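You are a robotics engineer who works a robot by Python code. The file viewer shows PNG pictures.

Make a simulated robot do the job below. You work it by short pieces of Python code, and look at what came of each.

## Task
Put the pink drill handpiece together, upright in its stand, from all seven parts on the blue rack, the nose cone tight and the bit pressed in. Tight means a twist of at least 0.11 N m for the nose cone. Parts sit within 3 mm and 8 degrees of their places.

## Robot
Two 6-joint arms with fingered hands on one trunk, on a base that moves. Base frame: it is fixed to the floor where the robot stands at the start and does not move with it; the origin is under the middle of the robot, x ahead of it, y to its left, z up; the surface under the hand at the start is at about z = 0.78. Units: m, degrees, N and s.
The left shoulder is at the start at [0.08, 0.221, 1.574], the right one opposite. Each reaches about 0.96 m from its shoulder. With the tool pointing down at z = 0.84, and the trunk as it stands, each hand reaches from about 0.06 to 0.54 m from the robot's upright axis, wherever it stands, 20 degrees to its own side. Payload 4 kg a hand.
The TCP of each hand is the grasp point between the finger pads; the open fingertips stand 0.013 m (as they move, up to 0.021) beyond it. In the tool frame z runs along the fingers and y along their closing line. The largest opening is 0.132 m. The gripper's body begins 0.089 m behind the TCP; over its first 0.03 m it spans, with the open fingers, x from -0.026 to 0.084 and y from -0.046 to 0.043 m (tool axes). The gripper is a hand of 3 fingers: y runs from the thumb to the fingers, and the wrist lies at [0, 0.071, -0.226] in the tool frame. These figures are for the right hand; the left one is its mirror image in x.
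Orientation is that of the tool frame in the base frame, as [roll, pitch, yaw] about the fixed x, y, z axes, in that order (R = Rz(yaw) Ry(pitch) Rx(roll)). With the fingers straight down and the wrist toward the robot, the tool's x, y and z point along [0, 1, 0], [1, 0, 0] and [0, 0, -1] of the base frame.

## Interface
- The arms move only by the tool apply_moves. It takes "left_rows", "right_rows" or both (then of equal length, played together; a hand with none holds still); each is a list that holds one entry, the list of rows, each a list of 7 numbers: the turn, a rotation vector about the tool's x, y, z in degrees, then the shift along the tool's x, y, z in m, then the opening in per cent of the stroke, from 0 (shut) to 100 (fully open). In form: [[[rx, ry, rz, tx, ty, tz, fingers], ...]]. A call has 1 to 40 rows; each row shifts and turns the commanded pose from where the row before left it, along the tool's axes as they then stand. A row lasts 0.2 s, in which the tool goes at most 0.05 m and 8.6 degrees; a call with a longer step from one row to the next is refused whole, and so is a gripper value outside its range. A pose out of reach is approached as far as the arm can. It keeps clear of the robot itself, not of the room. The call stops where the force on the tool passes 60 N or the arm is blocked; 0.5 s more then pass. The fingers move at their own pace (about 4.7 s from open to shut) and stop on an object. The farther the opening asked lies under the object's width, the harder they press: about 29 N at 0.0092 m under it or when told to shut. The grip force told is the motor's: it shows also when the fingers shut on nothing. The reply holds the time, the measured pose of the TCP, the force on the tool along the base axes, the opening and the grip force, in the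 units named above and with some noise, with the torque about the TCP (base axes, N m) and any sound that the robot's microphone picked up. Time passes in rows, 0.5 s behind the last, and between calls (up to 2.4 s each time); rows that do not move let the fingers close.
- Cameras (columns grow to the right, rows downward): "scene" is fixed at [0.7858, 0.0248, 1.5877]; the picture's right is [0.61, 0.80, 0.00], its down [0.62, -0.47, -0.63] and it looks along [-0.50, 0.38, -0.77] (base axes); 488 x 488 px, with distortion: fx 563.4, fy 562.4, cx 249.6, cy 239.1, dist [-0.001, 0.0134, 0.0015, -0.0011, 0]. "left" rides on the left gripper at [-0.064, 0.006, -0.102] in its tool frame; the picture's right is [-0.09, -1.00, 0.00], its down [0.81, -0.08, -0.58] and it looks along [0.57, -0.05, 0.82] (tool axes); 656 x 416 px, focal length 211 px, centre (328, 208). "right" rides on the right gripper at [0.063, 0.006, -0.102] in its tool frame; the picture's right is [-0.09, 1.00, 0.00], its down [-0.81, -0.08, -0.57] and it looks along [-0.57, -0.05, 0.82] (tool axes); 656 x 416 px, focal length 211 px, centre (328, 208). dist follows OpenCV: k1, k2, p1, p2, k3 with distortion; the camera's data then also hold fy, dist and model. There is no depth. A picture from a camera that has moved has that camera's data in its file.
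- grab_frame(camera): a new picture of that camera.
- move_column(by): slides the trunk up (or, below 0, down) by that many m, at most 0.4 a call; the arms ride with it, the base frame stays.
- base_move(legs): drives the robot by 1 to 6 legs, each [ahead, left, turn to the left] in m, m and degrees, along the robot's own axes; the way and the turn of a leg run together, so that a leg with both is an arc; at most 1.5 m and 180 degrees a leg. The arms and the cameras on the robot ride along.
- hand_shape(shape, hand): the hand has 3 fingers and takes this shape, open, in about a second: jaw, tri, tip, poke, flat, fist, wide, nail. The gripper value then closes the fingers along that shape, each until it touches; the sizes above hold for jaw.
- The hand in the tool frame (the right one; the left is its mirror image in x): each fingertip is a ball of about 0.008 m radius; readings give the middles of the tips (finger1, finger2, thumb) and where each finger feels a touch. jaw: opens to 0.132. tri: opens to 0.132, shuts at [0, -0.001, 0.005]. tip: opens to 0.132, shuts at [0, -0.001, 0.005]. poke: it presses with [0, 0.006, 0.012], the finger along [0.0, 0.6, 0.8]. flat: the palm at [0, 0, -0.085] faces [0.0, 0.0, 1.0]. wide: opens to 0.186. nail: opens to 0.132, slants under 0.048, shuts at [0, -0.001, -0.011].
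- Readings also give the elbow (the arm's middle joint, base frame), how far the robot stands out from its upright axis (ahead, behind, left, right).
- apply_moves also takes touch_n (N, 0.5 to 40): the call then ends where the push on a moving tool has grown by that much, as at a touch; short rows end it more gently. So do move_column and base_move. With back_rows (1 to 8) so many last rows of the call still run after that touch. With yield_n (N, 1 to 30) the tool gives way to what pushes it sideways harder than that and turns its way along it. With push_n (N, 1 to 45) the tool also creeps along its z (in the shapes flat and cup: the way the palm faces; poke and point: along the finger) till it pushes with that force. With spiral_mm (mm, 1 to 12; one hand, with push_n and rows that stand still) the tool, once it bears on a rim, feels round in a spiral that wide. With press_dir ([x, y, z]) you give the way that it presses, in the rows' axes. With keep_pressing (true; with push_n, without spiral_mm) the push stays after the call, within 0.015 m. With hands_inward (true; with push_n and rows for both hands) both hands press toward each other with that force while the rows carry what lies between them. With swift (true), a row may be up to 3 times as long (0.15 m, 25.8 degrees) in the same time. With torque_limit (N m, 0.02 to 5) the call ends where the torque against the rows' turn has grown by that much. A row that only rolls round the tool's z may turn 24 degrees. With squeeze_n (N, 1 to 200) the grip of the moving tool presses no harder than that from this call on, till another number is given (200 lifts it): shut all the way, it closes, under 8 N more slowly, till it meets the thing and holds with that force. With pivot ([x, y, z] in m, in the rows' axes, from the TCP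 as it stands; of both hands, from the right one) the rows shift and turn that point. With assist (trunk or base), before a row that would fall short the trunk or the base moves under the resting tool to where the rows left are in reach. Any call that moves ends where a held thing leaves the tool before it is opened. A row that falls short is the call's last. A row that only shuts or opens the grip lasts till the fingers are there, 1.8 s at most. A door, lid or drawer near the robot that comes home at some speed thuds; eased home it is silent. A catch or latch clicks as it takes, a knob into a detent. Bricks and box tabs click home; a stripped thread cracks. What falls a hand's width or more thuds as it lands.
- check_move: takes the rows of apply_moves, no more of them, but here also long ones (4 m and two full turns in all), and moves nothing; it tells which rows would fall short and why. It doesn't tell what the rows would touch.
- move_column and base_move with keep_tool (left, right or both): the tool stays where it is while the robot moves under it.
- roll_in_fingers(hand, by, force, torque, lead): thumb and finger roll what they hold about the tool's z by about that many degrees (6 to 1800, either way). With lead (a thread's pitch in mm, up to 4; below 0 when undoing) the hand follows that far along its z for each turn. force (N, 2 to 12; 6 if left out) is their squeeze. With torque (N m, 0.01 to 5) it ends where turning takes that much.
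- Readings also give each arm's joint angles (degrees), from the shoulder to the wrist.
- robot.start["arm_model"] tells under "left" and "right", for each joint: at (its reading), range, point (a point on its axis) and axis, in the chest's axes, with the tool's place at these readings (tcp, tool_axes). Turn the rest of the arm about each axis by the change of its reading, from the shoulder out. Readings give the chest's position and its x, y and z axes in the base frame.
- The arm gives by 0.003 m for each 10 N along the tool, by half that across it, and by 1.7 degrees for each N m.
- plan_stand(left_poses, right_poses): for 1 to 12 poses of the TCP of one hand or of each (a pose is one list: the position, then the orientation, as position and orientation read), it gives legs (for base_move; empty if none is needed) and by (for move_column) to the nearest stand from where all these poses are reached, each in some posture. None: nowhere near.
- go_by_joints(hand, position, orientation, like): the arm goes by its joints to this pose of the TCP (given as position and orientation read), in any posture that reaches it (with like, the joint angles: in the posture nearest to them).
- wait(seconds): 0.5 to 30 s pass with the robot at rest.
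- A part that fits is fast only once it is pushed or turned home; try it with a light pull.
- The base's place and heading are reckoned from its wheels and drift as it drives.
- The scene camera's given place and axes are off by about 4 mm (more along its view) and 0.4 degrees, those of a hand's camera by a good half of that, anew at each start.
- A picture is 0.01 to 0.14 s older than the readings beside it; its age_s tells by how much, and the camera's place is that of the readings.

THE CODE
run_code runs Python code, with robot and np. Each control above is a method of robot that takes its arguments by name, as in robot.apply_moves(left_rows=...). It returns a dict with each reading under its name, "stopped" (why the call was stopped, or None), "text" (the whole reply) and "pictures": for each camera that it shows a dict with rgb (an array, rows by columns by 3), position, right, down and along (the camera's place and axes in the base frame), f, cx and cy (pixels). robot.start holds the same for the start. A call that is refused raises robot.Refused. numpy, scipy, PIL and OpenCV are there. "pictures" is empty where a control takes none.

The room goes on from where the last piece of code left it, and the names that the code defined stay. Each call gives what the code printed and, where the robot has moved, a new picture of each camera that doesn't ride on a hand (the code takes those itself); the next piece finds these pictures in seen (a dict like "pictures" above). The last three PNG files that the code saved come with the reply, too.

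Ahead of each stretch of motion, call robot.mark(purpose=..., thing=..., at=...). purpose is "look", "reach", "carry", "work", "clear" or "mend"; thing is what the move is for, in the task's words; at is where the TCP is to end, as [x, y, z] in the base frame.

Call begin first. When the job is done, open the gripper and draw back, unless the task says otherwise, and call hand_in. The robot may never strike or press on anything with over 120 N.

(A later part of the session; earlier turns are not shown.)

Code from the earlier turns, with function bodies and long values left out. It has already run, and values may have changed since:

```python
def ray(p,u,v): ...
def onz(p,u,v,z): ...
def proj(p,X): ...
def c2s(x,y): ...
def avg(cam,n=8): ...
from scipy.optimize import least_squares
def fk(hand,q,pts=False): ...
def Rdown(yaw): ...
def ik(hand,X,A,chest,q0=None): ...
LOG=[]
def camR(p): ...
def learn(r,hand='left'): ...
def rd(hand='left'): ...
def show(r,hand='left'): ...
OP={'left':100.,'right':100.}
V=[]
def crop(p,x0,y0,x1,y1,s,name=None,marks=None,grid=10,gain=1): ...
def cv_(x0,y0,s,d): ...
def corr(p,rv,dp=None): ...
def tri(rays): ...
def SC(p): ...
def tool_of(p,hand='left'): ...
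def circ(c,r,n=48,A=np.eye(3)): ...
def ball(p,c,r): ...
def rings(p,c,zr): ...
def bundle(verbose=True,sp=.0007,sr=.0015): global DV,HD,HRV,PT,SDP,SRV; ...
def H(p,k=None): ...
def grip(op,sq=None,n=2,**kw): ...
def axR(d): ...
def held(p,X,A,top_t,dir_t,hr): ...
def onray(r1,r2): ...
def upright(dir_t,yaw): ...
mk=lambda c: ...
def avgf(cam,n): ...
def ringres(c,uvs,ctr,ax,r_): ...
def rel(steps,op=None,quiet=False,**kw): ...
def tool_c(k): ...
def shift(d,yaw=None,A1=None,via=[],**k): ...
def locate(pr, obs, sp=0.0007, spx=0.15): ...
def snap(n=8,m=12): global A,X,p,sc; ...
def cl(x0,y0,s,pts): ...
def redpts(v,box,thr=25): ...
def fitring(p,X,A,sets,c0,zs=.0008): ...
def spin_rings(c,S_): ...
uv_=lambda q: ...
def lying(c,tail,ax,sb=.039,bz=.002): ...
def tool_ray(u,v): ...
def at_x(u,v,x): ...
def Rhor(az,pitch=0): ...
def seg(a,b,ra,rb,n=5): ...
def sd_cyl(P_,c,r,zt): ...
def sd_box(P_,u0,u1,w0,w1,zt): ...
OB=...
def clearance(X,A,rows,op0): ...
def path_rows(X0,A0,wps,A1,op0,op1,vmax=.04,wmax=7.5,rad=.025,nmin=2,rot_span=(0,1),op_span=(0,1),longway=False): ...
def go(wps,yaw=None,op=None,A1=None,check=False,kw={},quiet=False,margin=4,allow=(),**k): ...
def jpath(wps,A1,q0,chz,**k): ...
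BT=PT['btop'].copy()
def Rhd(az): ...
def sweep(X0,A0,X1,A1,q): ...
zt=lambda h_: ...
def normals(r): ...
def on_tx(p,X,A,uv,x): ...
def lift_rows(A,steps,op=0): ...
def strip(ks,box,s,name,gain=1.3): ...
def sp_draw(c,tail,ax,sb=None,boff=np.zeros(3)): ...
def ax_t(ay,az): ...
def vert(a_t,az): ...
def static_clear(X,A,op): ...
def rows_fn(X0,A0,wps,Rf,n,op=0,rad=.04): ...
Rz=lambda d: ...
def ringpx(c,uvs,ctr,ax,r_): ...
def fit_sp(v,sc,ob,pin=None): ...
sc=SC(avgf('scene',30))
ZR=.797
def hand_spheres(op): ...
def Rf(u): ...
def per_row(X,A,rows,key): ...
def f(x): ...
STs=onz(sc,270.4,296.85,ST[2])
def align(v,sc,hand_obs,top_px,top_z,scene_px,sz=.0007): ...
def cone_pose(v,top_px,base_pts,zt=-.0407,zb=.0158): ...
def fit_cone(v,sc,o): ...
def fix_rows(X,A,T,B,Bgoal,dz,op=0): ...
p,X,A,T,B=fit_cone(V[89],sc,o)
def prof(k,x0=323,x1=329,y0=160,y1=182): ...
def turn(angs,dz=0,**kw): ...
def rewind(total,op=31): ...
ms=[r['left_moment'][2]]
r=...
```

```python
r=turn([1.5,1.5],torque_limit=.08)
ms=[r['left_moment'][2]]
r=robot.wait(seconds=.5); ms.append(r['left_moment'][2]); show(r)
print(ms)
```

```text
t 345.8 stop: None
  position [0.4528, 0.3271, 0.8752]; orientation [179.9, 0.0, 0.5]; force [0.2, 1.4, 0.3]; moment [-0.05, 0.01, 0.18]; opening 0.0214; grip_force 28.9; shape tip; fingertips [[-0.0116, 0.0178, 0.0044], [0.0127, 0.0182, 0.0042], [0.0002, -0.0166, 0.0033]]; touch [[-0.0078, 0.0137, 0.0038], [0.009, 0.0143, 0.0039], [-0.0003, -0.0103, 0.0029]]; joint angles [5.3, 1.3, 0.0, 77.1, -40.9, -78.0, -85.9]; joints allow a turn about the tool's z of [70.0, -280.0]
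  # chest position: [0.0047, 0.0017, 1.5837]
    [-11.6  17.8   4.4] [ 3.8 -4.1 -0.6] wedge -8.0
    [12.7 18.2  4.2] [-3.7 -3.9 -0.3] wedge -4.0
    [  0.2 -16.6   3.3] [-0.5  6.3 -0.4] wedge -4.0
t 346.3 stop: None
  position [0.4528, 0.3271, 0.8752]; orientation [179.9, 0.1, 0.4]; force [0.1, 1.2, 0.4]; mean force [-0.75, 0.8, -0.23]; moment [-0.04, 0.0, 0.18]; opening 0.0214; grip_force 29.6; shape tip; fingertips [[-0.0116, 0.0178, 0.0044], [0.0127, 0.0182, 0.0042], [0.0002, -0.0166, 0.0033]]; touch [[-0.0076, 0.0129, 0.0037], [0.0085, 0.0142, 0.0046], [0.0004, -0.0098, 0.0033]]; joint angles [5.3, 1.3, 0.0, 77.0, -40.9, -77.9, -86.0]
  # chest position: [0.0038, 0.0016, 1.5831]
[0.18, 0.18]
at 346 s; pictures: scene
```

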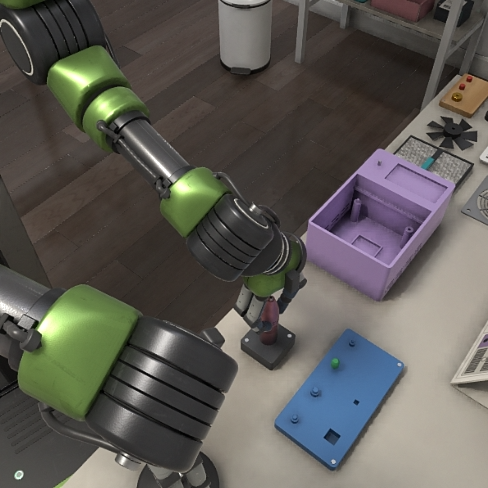

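```python
OB['spindle']=lambda q:np.minimum.reduce([sd_cyl(q,BT,.0035,.922),sd_cyl(q,BT,.008,.917),sd_cyl(q,BT,.0105,.909),sd_cyl(q,BT,.0128,.899),sd_cyl(q,BT,.0143,.889)])
X,A=rd(); robot.mark(purpose='clear',thing='nose cone',at=[float(X[0]),float(X[1]),.95])
r=grip(30,None,1)
if r['left_opening']<.035: r=grip(30,None,1)
assert not r.get('left_touch')
X,A=rd(); A1=Rdown(-45); bit_t=np.array([-.0056,-.0007,0]); Xg=np.r_[PT['bit'][:2],.818]-A1@bit_t
wps=[X+[0,0,.085],(.53,.36,.93),Xg+[0,0,.05],Xg+[0,0,.022]]
rows=path_rows(X,A,wps,A1,30,14,vmax=.017,rad=.025,rot_span=(.25,.9),op_span=(.45,.8))
c_=clearance(X,A,rows,30); print(len(rows),c_,per_row(X,A,rows,'spindle'))
assert min(c_.values())>3 and 'every row' in robot.check_move(left_rows=[rows])['text']
robot.mark(purpose='reach',thing='bit',at=[float(v) for v in Xg])
r=robot.apply_moves(left_rows=[rows]); OP['left']=14; LOG.append(r); show(r)
snap(8,24)
crop(p,295,135,375,215,11,'a.png',gain=1.1,marks=rings(p,PT['bit'],[(ZR,.0015),(.807,.0055),(.8223,.003)]))
crop(sc,250,280,360,390,9,'c.png',gain=1.2);
```

```text
t 347.4 stop: None
  position [0.4541, 0.326, 0.8763]; orientation [-179.9, 0.1, 0.3]; force [-0.5, 0.1, -0.8]; mean force [-0.24, 0.05, 0.27]; moment [-0.02, -0.01, -0.03]; opening 0.0403; grip_force 0.0; shape tip; fingertips [[-0.0122, 0.0278, 0.0049], [0.0112, 0.0282, 0.0046], [0.0002, -0.0287, 0.0048]]; joint angles [5.1, 1.2, 0.0, 77.2, -41.0, -77.9, -86.2]; joints allow a turn about the tool's z of [70.0, -280.0]
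  # chest position: [0.0039, 0.0014, 1.5831]
17 {'table': 45.7, 'stand': 55.2, 'rack': 30.2, 'box': 112.4, 'body': 6.0, 'bit': 11.3, 'rhand': 44.6, 'spindle': 5.3, 'pegsl': 51.0, 'pegs': 69.8, 'pegb': 25.7} [5.3, 5.3, 8.0, 12.2, 21.0, 24.1, 18.4, 17.9, 24.8, 34.5, 38.3, 41.3, 42.1, 42.8, 42.0, 40.5, 40.3]
t 351.4 stop: None
  position [0.5558, 0.3688, 0.8385]; orientation [-180.0, 0.0, -44.8]; force [0.7, 0.5, 0.9]; moment [0.01, -0.02, 0.02]; opening 0.0174; grip_force 0.0; shape tip; fingertips [[-0.0121, 0.0171, 0.0047], [0.0121, 0.0174, 0.0053], [-0.0001, -0.0183, 0.0038]]; joint angles [12.8, 14.5, 0.0, 53.6, -34.3, -37.6, -125.8]; joints allow a turn about the tool's z of [20.0, -60.0]
  # chest position: [0.0044, 0.0015, 1.5837]
view 104 [0.5555 0.3677 0.8399]
at 351 s; pictures: scene, a.png, c.png
```

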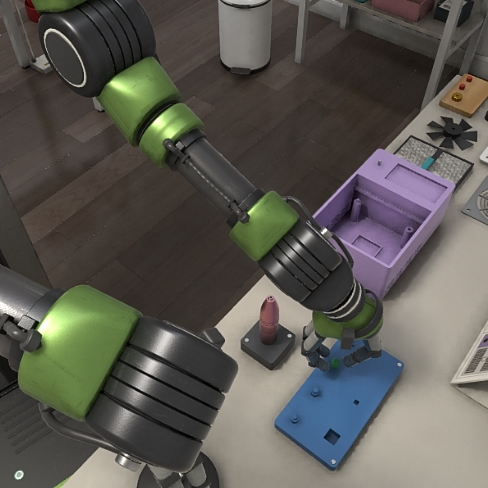

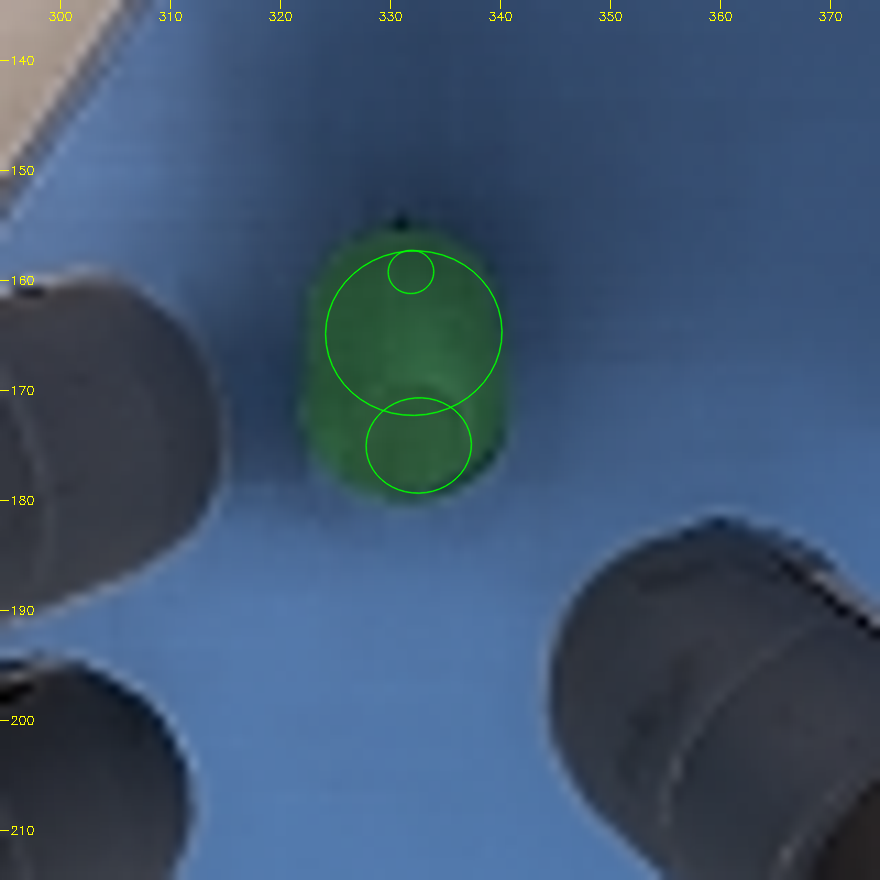

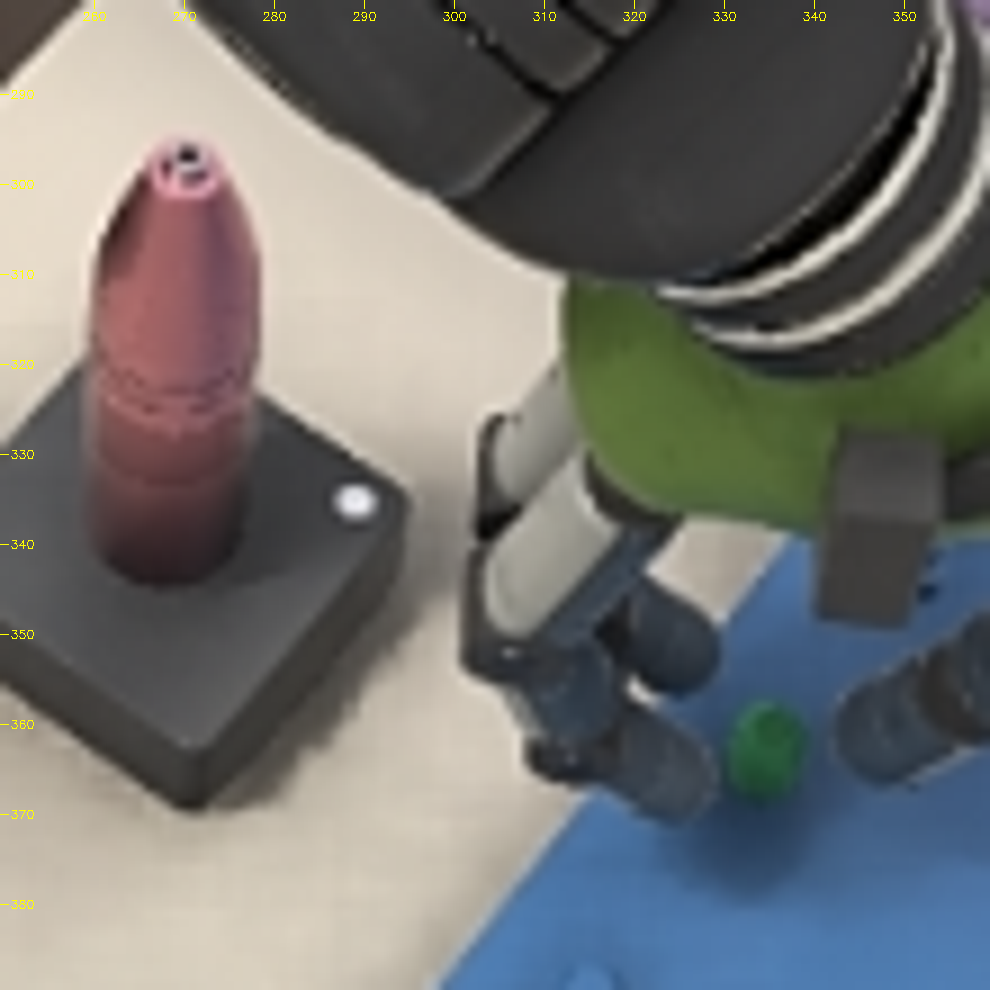

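```python
zh=(X[2]+.8385)/2
q=onz(p,*cl(295,135,11,[(403,411)])[0],X[2]-(zh-.8195)); tq=A.T@(q-X); print(tq)
d=A@np.array([tq[0]-bit_t[0],tq[1]-bit_t[1],0]); d[2]=0
r=rel([d/2+[0,0,-.003],d/2+[0,0,-.006],[0,0,-.006],[0,0,-.004],[0,0,-.002]])
snap(8,12)
crop(p,300,150,370,215,13,'a.png',gain=1.6);
```

```text
[-0.0072 -0.0005  0.0197]
t 352.9 stop: None
  position [0.5542, 0.3712, 0.8185]; orientation [-180.0, 0.0, -44.8]; force [0.7, -0.4, -0.6]; moment [-0.02, 0.03, 0.02]; opening 0.0174; grip_force 0.1; shape tip; fingertips [[-0.0121, 0.0171, 0.0047], [0.0121, 0.0174, 0.0053], [-0.0001, -0.0183, 0.0038]]; joint angles [13.1, 16.9, 0.0, 46.0, -38.5, -33.3, -120.8]; joints allow a turn about the tool's z of [20.0, -40.0]
  # chest position: [0.0045, 0.0015, 1.5837]
view 105 [0.5547 0.37   0.8193]
at 353 s; pictures: scene, a.png
```

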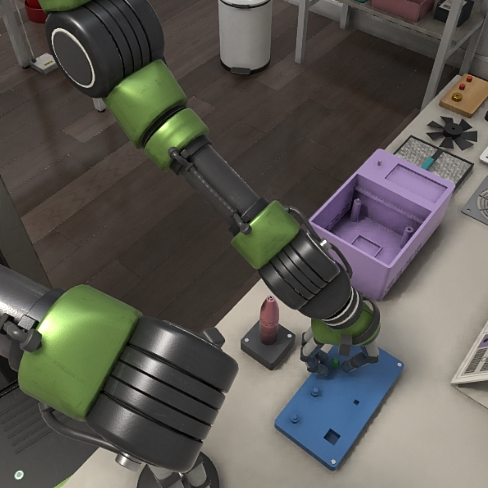

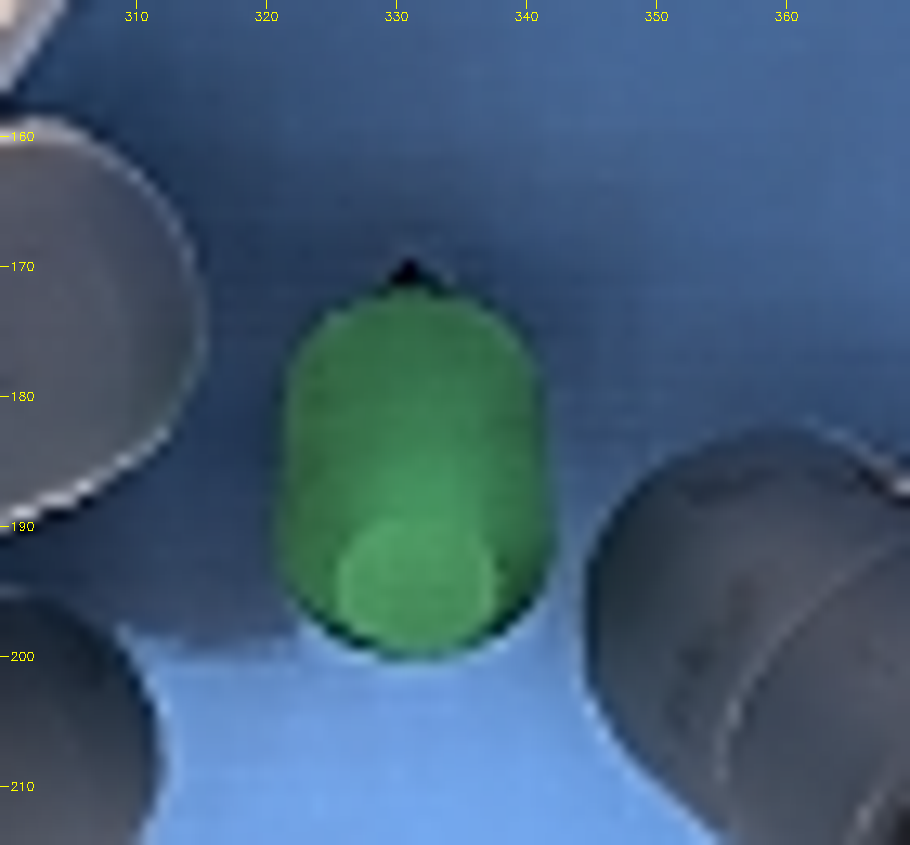

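```python
q=onz(p,*cl(300,150,13,[(419,585)])[0],X[2]+.0038); tq=A.T@(q-X); print(tq)
r=grip(0,3,3); normals(r)
snap(8,12)
crop(p,300,150,370,215,13,'a.png',gain=1.6);
```

```text
[-0.005  -0.0007 -0.0038]
t 354.9 stop: None
  position [0.554, 0.3712, 0.8187]; orientation [-180.0, 0.0, -44.8]; force [1.7, 1.2, 1.7]; mean force [0.48, 0.05, 0.34]; moment [-0.01, -0.02, 0.0]; opening 0.001; grip_force 2.6; shape tip; fingertips [[-0.0119, 0.0113, 0.0058], [0.0129, 0.0062, 0.0047], [-0.0003, -0.0106, 0.005]]; touch [[-0.0086, 0.0051, 0.006], None, [-0.0031, -0.0054, 0.0052]]; joint angles [13.1, 16.8, 0.0, 46.2, -38.5, -33.3, -120.8]; joints allow a turn about the tool's z of [20.0, -40.0]
  # chest position: [0.0046, 0.0015, 1.5837]
    [-11.9  11.3   5.8] [ 3.3 -6.2  0.2] wedge 2.0
    [12.9  6.2  4.7] None
    [ -0.3 -10.6   5. ] [-2.8  5.2  0.2] wedge 2.0
view 106 [0.5545 0.37   0.8195]
at 355 s; pictures: scene, a.png
```

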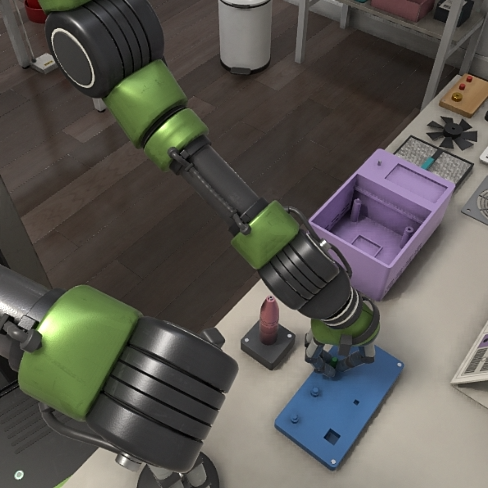

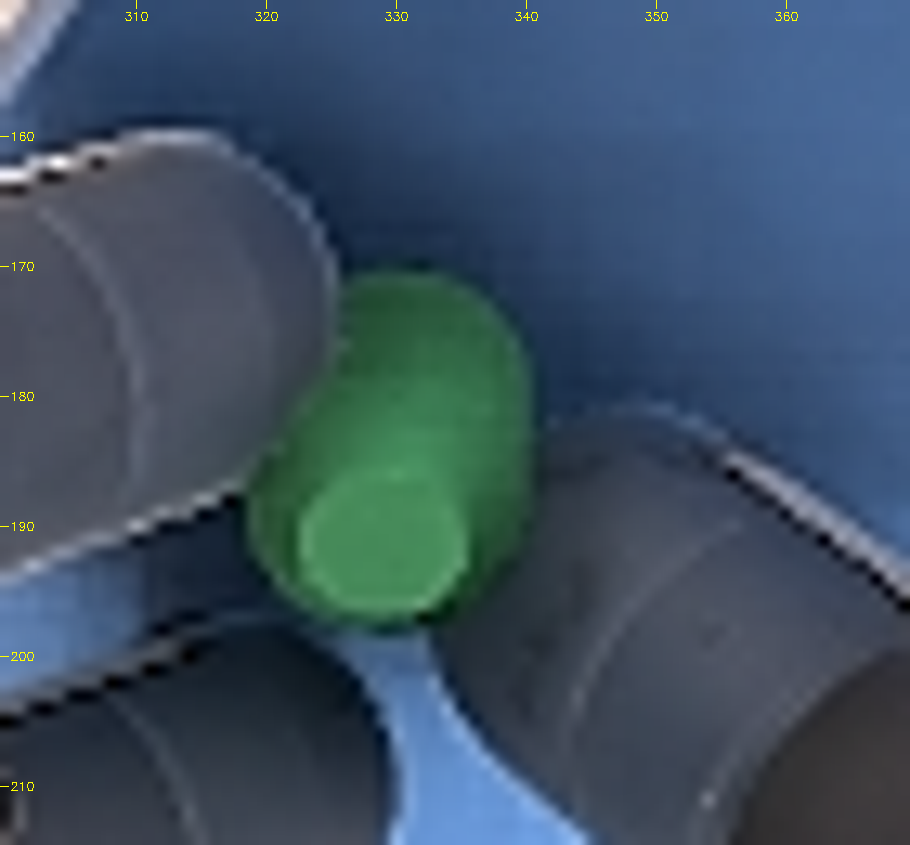

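```python
del OB['bit']
robot.mark(purpose='carry',thing='bit',at=[0.458,0.319,0.945])
r=rel([[0,0,.002],[0,0,.004],[0,0,.006],[0,0,.007],[0,0,.005]]); normals(r)
snap(8,24)
crop(p,305,150,360,205,16,'a.png',gain=1.6);
crop(sc,315,340,355,380,22,'c.png',gain=1.6);
```

```text
t 356.3 stop: None
  position [0.5542, 0.3713, 0.844]; orientation [-180.0, 0.0, -44.8]; force [-0.6, -0.4, 0.3]; moment [-0.03, -0.05, 0.02]; opening 0.0005; grip_force 2.9; shape tip; fingertips [[-0.0119, 0.0113, 0.0058], [0.0129, 0.0062, 0.0047], [-0.0003, -0.0106, 0.005]]; touch [[-0.0083, 0.0051, 0.0062], None, [-0.0027, -0.0053, 0.0049]]; joint angles [13.2, 13.7, 0.0, 55.4, -33.4, -38.3, -127.2]; joints allow a turn about the tool's z of [20.0, -60.0]
  # chest position: [0.0045, 0.0016, 1.5837]
    [-11.9  11.3   5.8] [ 3.6 -6.2  0.4] wedge 4.0
    [12.9  6.2  4.7] None
    [ -0.3 -10.6   5. ] [-2.4  5.3 -0.1] wedge -1.0
view 107 [0.5534 0.3703 0.8432]
at 356 s; pictures: scene, a.png, c.png
```

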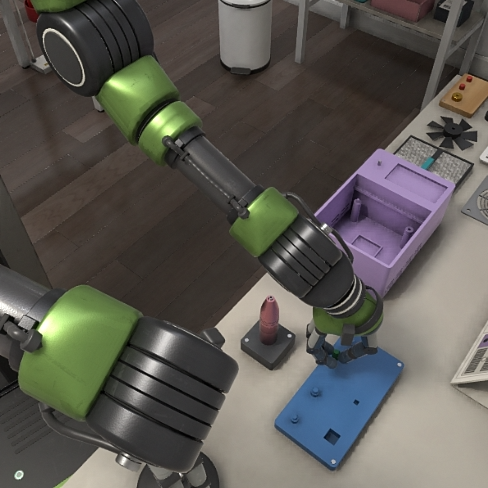

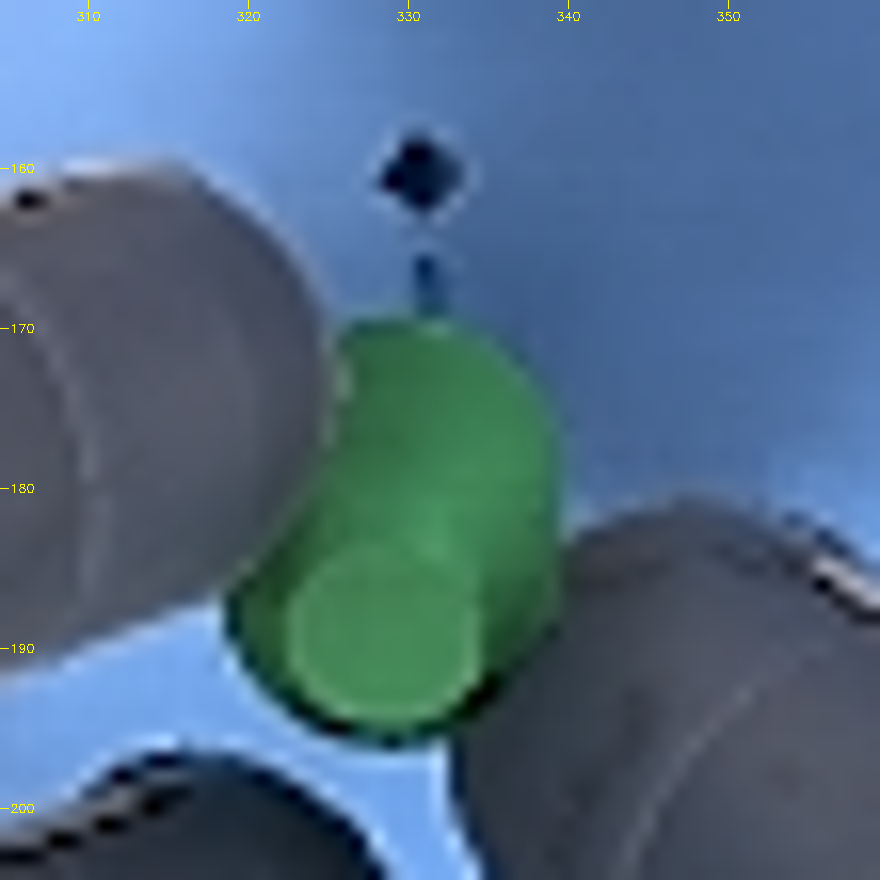

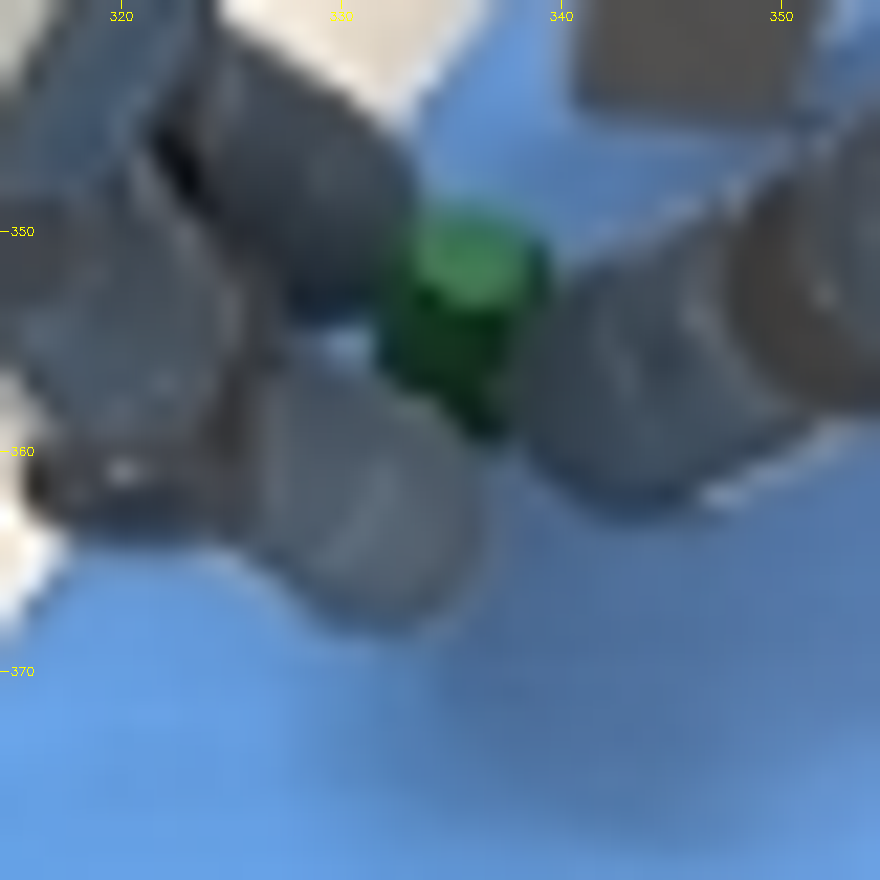

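```python
O5=dict(top=cl(300,150,13,[(338,585),(360,535),(419,517),(478,535),(500,585),(478,632),(419,652),(360,632)]),
 sh=cl(300,150,13,[(277,545),(295,605),(345,648),(419,665),(490,645),(538,600),(556,540)]),
 bot=cl(300,150,13,[(287,385),(315,327),(360,297),(415,288),(470,298),(515,332),(543,388)]))
O7=dict(top=cl(305,150,16,[(287,636),(315,575),(384,548),(452,575),(481,636),(452,698),(384,724),(315,698)]),
 sh=cl(305,150,16,[(222,610),(245,675),(305,730),(388,751),(450,738),(505,700)]),
 bot=cl(305,150,16,[(345,322),(405,315),(470,327),(525,368),(560,430)]),tip=cl(305,150,16,[(426,266)])[0],st=cl(315,340,22,[(467,258)])[0])
def bit_res(v,o,top,d,dims,dc=np.zeros(3)):
    c=H(v);c['position']=c['position']+dc;X0,A0=tool_of(v);X0=X0+dc; rt,rh,h1,h2=dims
    d=np.r_[d,1];d=A0@d/np.linalg.norm(d);T=X0+A0@top
    return np.r_[ringpx(c,o['top'],T,d,rt),ringpx(c,o['sh'],T+d*h1,d,rh),ringpx(c,o['bot'],T+d*h2,d,rh)]/.25,c,T,d
def f(x):
    dims=x[:4]
    r5,_,_,_=bit_res(V[105],O5,np.r_[x[4:6],-.0038],x[6:8],dims)
    r7,c,T,d=bit_res(V[107],O7,x[8:11],x[11:13],dims)
    return np.r_[r5,r7,x[6:8]/.02,(x[10]+.0035)/.0007,(proj(c,T+d*x[13])-O7['tip'])/.3,(x[3]-.0153)/.0006]
s=least_squares(f,[.0033,.006,.003,.0153,-.005,-.0007,0,0,-.007,.001,-.0035,.1,-.05,.035],x_scale=[.001]*6+[.03]*2+[.001]*3+[.03]*2+[.003])
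sd=np.sqrt(np.diag(np.linalg.inv(s.jac.T@s.jac))); print(np.round(s.x*1000,2),'\n',np.round(sd*1000,2),np.abs(s.fun).max())
bdims=s.x[:4]; b_top=s.x[8:11]; b_dir=np.r_[s.x[11:13],1]/np.linalg.norm(np.r_[s.x[11:13],1]); bL=s.x[13]
```

```text
[  3.36   5.98   3.14  15.79  -4.99  -0.67  -8.22   0.11  -7.16   1.3   -2.14  88.44 -61.53  38.47] 
 [ 0.04  0.07  0.28  0.4   0.07  0.06 15.21  6.94  0.35  0.07  0.57 15.25  5.34  1.69] 2.073592178360855
at 356 s; pictures: none, as the robot has not moved
```

```python
X,A=rd(); b_tip=b_top+b_dir*.0375; A1=upright(b_dir*[.9,1,1],-50); tgt=STs+[0,0,.009]-A1@b_tip; print(tgt)
r=go([X+[-.01,-.005,.10],tgt+[.012,.006,.022],tgt+[0,0,.008],tgt],A1=A1,vmax=.013,rad=.04); normals(r)
snap(8,30)
crop(p,305,140,360,205,14,'a.png',gain=1.2,marks=[proj(p,STs)]);
crop(sc,255,268,287,305,24,'c.png',gain=1.1);
```

```text
[0.4586 0.3187 0.9646]
19 rows; clearance {'rack': 34.8, 'spindle': 30.9, 'pegb': 35.1}
t 360.6 stop: None
  position [0.4591, 0.3201, 0.9643]; orientation [176.5, 4.6, -50.0]; force [0.6, -0.2, 0.2]; moment [0.04, -0.01, -0.01]; opening 0.0004; grip_force 2.9; shape tip; fingertips [[-0.0119, 0.0113, 0.0058], [0.0129, 0.0062, 0.0047], [-0.0003, -0.0106, 0.005]]; touch [[-0.009, 0.0052, 0.0057], None, [-0.0029, -0.0048, 0.005]]; joint angles [7.6, -5.3, 0.0, 99.5, -24.3, -65.9, -144.7]; joints allow a turn about the tool's z of [20.0, -80.0]
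  # chest position: [0.0039, 0.0013, 1.5837]
    [-11.9  11.3   5.8] [ 2.9 -6.1 -0.1] wedge -1.0
    [12.9  6.2  4.7] None
    [ -0.3 -10.6   5. ] [-2.6  5.8  0. ] wedge 0.0
view 108 [0.4595 0.3189 0.9639]
at 361 s; pictures: scene, a.png, c.png
```

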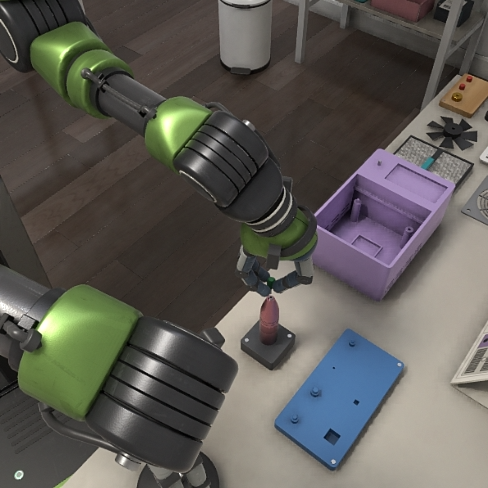

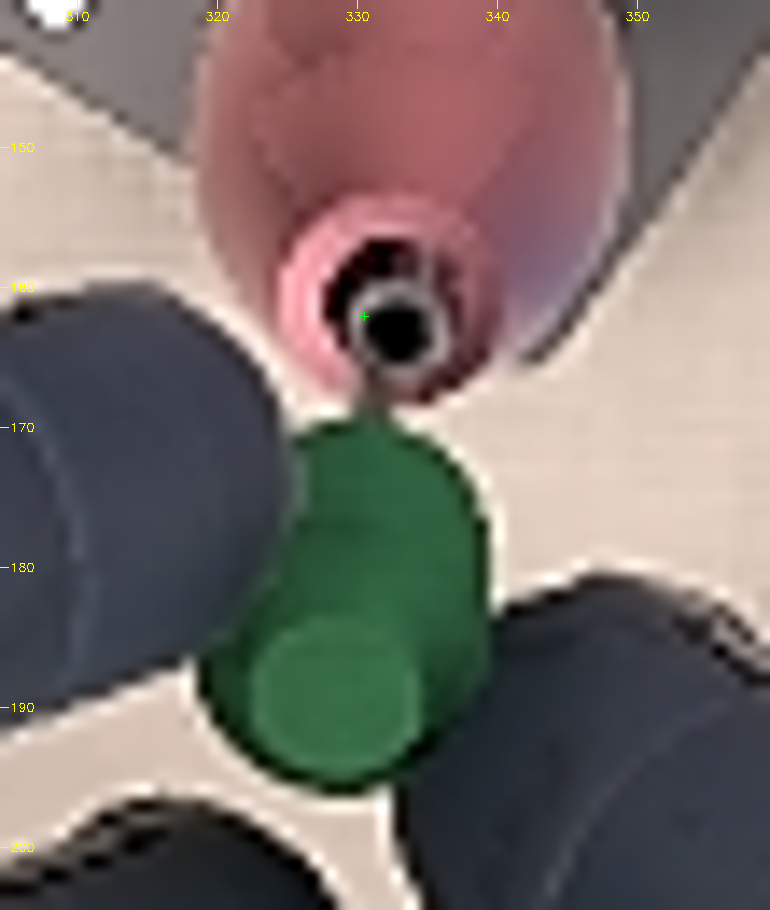

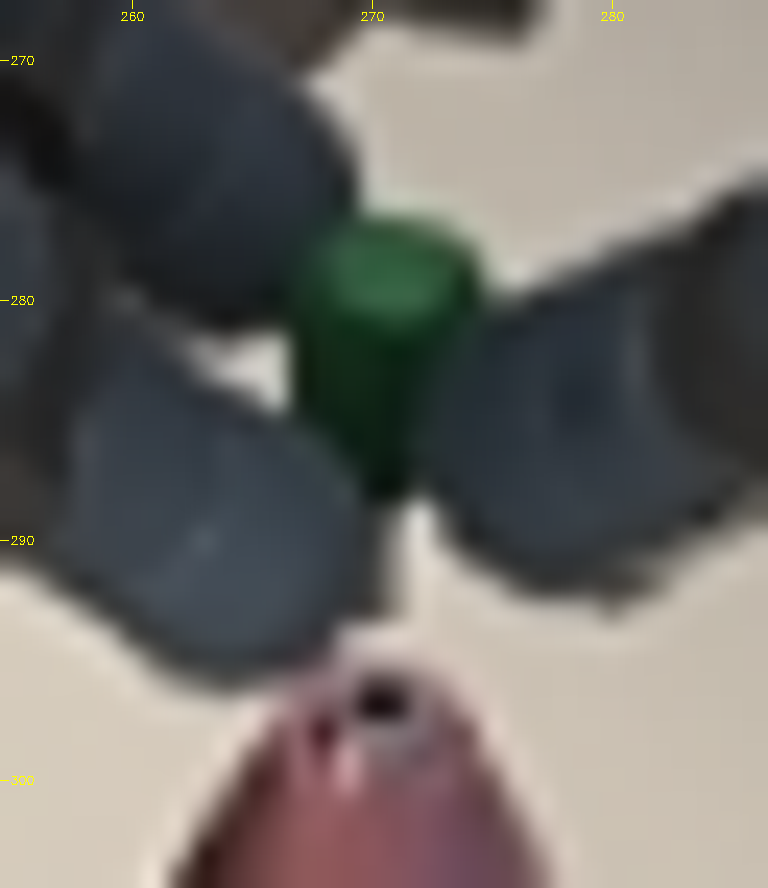

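```python
def fit_bit(v,sc,hole_h,hole_s,top_s,tip_s,L0=.0375,sL=.003):
    def un(x):
        r7,c,T,d=bit_res(v,O7,x[3:6],x[6:8],bdims,x[:3]); return r7,c,T,d,STs+x[9:12]
    def f(x):
        r7,c,T,d,S_=un(x); tip=T+d*x[8]
        o=[r7*.7,x[:3]/.001,[(x[5]+.003)/.0008,(x[8]-L0)/sL],x[9:12]/[.002,.002,.0008],(proj(c,tip)-O7['tip'])/.3,(proj(c,S_)-hole_h)/.25,(proj(sc,S_)-hole_s)/.15,(proj(sc,T)-top_s)/.25]
        if tip_s is not None: o.append((proj(sc,tip)-tip_s)/.3)
        return np.concatenate(o)
    s=least_squares(f,np.r_[0,0,0,b_top,.088,-.06,L0,0,0,0],x_scale=[.001]*6+[.03]*2+[.002]+[.001]*3)
    r7,c,T,d,S_=un(s.x); tip=T+d*s.x[8]
    print(np.round(s.x*1000,2),np.round(s.fun[len(r7):],1),'\ntop-hole',(T-S_)*1000,'tip-hole',(tip-S_)*1000)
    return tool_of(v)[0]+s.x[:3],T,tip,S_,s.x[8]
X,T,tip,S_,bL=fit_bit(V[108],sc,cl(305,140,14,[(397,332)])[0],*cl(255,268,24,[(385,703),(390,277),(376,605)]))
```

```text
[ -1.26  -0.88  -0.53  -6.61   1.28  -1.46  58.02 -61.16  35.62   0.32   0.02   0.41] [-1.3 -0.9 -0.5  1.9 -0.6  0.2  0.   0.5 -0.1  0.7 -0.  -0.1  0.   0.2  0.6 -1.  -0.2  1.1] 
top-hole [-0.5468 -0.9016 44.1355] tip-hole [-1.0879 -0.2853  8.5239]
at 361 s; pictures: none, as the robot has not moved
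```

```python
r=rel([[.0006,.0002,-.002],[.0004,.0001,-.003],[0,0,-.0015]])
snap(8,30)
crop(p,315,150,350,185,22,'a.png',gain=1.2,marks=[np.array(O7['tip'])]);
crop(sc,255,268,287,305,24,'c.png',gain=1.1);
```

```text
t 361.5 stop: None
  position [0.4585, 0.3197, 0.9574]; orientation [176.5, 4.6, -50.0]; force [-0.5, 0.1, -0.3]; moment [-0.01, -0.03, 0.0]; opening 0.0004; grip_force 2.9; shape tip; fingertips [[-0.0119, 0.0113, 0.0058], [0.0129, 0.0062, 0.0047], [-0.0003, -0.0106, 0.005]]; touch [[-0.0092, 0.0057, 0.0059], None, [-0.0037, -0.004, 0.0047]]; joint angles [7.7, -5.1, 0.0, 98.2, -24.5, -64.9, -144.3]; joints allow a turn about the tool's z of [20.0, -90.0]
  # chest position: [0.0034, 0.0016, 1.5839]
view 109 [0.4598 0.3185 0.9584]
at 361 s; pictures: scene, a.png, c.png
```

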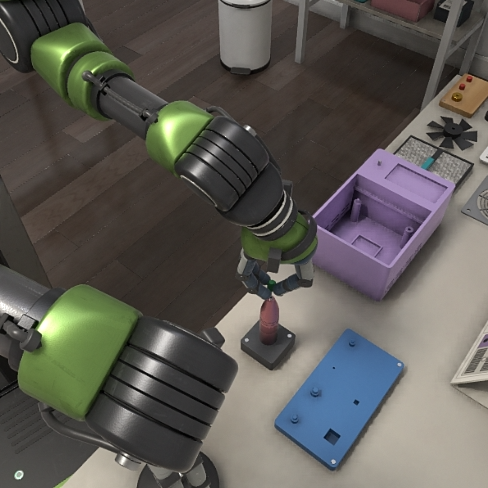

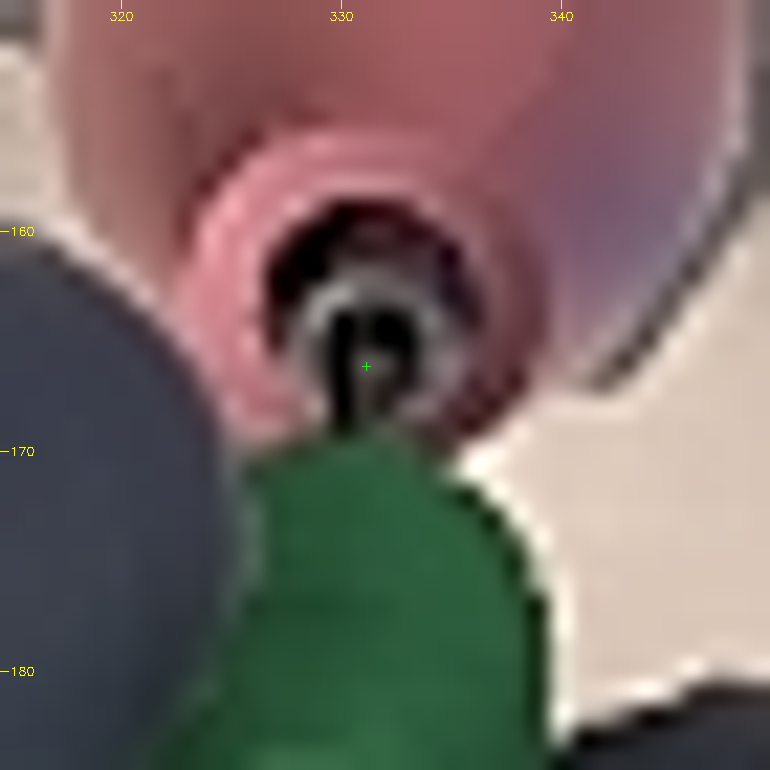

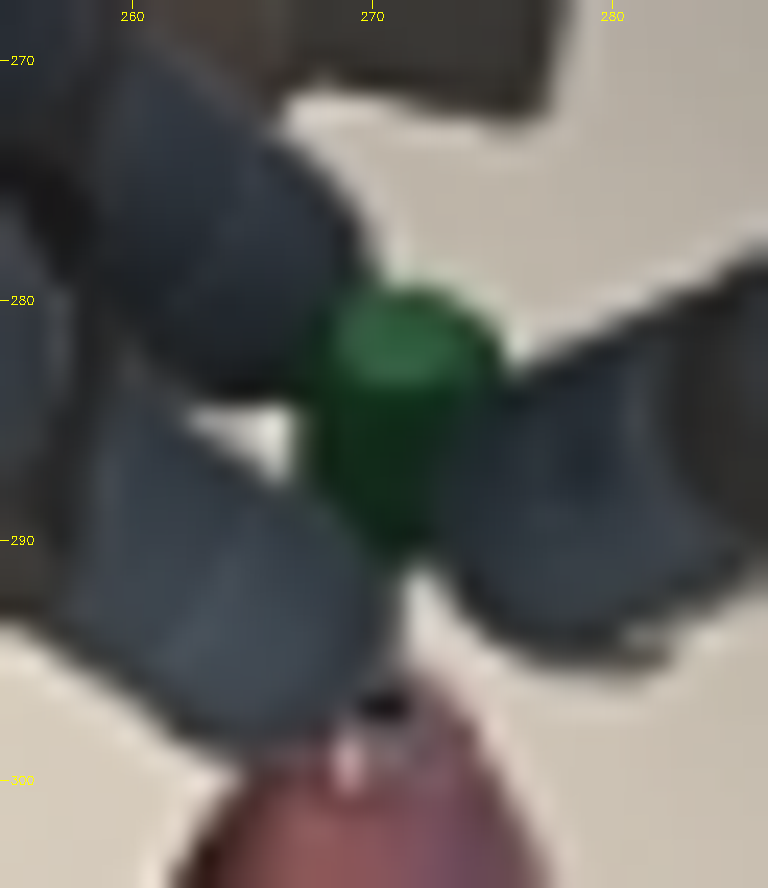

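```python
r=rel([[.0001,.0001,-.001]]+[[0,0,-.001]]*5,touch_n=1.2); normals(r)
snap(8,30)
crop(p,310,150,355,205,16,'a.png',gain=1.2,marks=[np.array(O7['tip'])]+[np.array(q) for q in O7['top']]);
crop(sc,255,268,287,305,24,'c.png',gain=1.1);
```

```text
t 363.2 stop: stopped in row 6 (left hand): the force on the tool changed by as much as was asked; the commanded pose now lies on the row's line, as far along as the tool got
  position [0.4599, 0.3194, 0.9535]; orientation [176.5, 4.6, -50.0]; force [0.7, 0.5, -0.3]; moment [0.01, -0.02, -0.01]; opening 0.0005; grip_force 3.6; shape tip; fingertips [[-0.0119, 0.0113, 0.0058], [0.0129, 0.0062, 0.0047], [-0.0003, -0.0106, 0.005]]; touch [[-0.0092, 0.0051, 0.0053], None, [-0.0031, -0.0046, 0.005]]; joint angles [7.7, -5.0, 0.0, 97.4, -24.6, -64.3, -144.0]; joints allow a turn about the tool's z of [20.0, -90.0]
  # chest position: [0.0035, 0.0016, 1.5839]
  # stopped in row 6 (left hand): the force on the tool changed by as much as was asked; the commanded pose now lies on the row's line, as far along as the tool got
    [-11.9  11.3   5.8] [ 2.7 -6.2 -0.5] wedge -5.0
    [12.9  6.2  4.7] None
    [ -0.3 -10.6   5. ] [-2.8  6.   0. ] wedge 0.0
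view 110 [0.4598 0.319  0.9542]
at 363 s; pictures: scene, a.png, c.png
```

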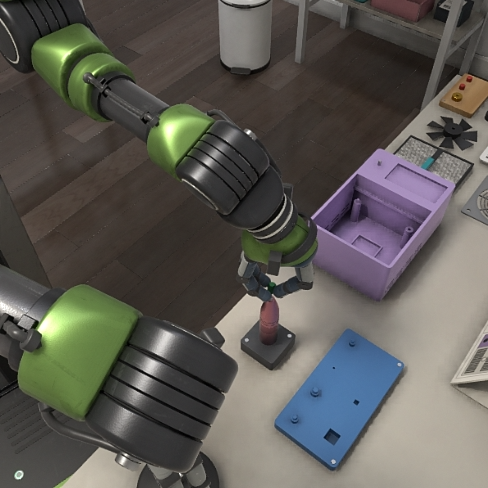

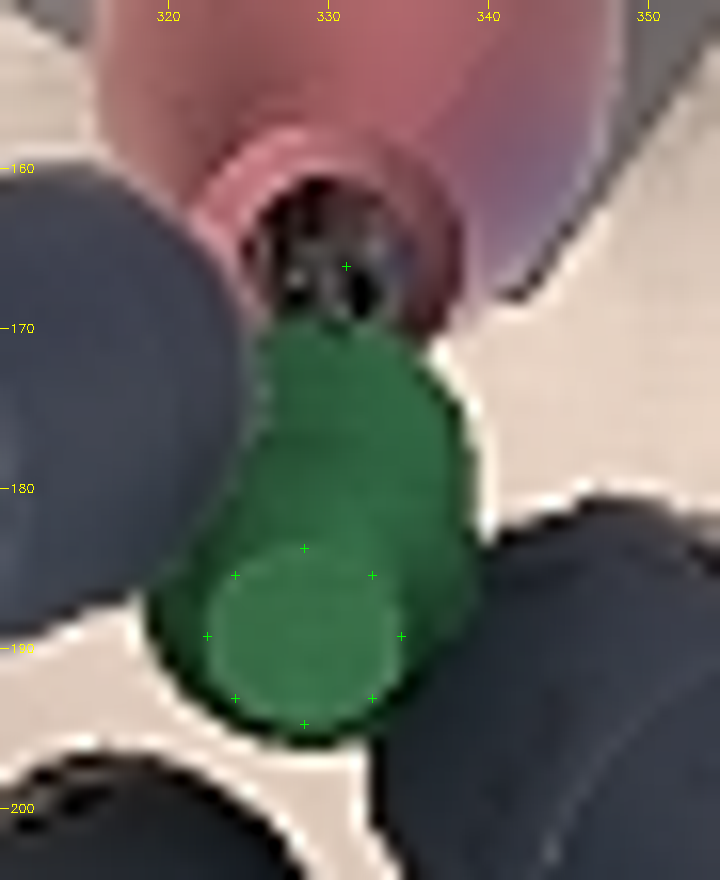

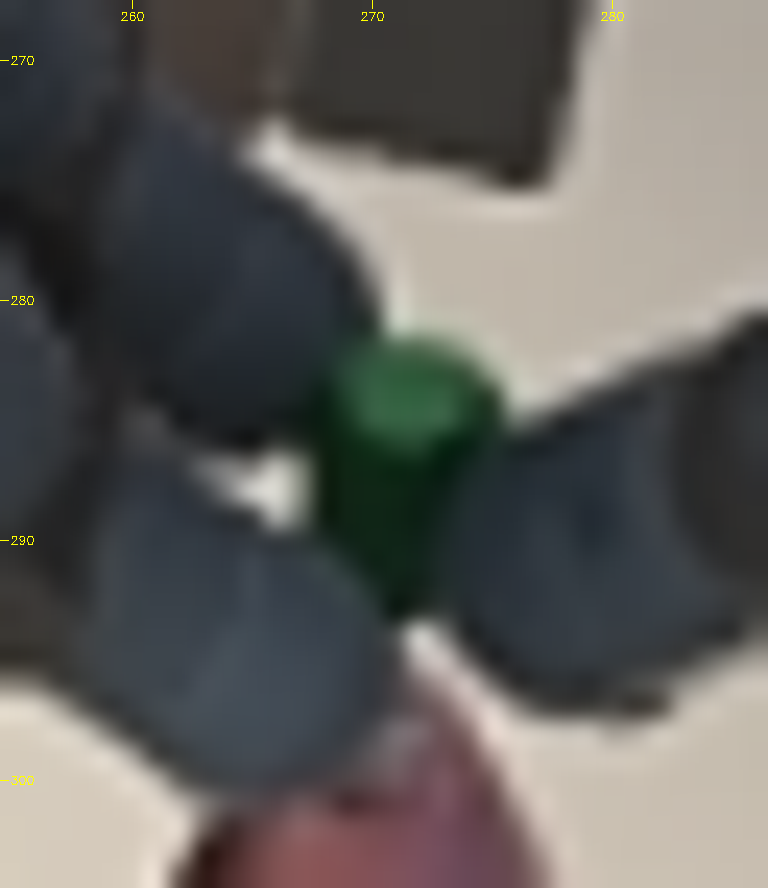

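```python
r=rel([[-.0005,-.0004,-.0008]]+[[-.00005,-.00005,-.001]]*6,touch_n=1.8); normals(r)
snap(8,30)
crop(p,310,150,355,205,16,'a.png',gain=1.2,marks=[np.array(O7['tip'])]+[np.array(q) for q in O7['top']]);
crop(sc,255,270,287,307,24,'c.png',gain=1.1);
```

```text
t 364.7 stop: stopped in row 5 (left hand): the force on the tool changed by as much as was asked; the commanded pose now lies on the row's line, as far along as the tool got
  position [0.4585, 0.3197, 0.9524]; orientation [176.5, 4.6, -50.0]; force [0.9, 0.7, -1.5]; moment [-0.01, 0.0, 0.01]; opening 0.0006; grip_force 2.8; shape tip; fingertips [[-0.0119, 0.0113, 0.0058], [0.0129, 0.0062, 0.0047], [-0.0003, -0.0106, 0.005]]; touch [[-0.0093, 0.0051, 0.0063], None, [-0.0023, -0.0048, 0.0042]]; joint angles [7.7, -5.1, 0.0, 97.4, -24.6, -64.1, -144.0]; joints allow a turn about the tool's z of [20.0, -90.0]
  # chest position: [0.0036, 0.0016, 1.5838]
  # stopped in row 5 (left hand): the force on the tool changed by as much as was asked; the commanded pose now lies on the row's line, as far along as the tool got
    [-11.9  11.3   5.8] [ 2.6 -6.2  0.5] wedge 5.0
    [12.9  6.2  4.7] None
    [ -0.3 -10.6   5. ] [-2.   5.8 -0.8] wedge -8.0
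view 111 [0.4586 0.3206 0.9528]
at 365 s; pictures: scene, a.png, c.png
```

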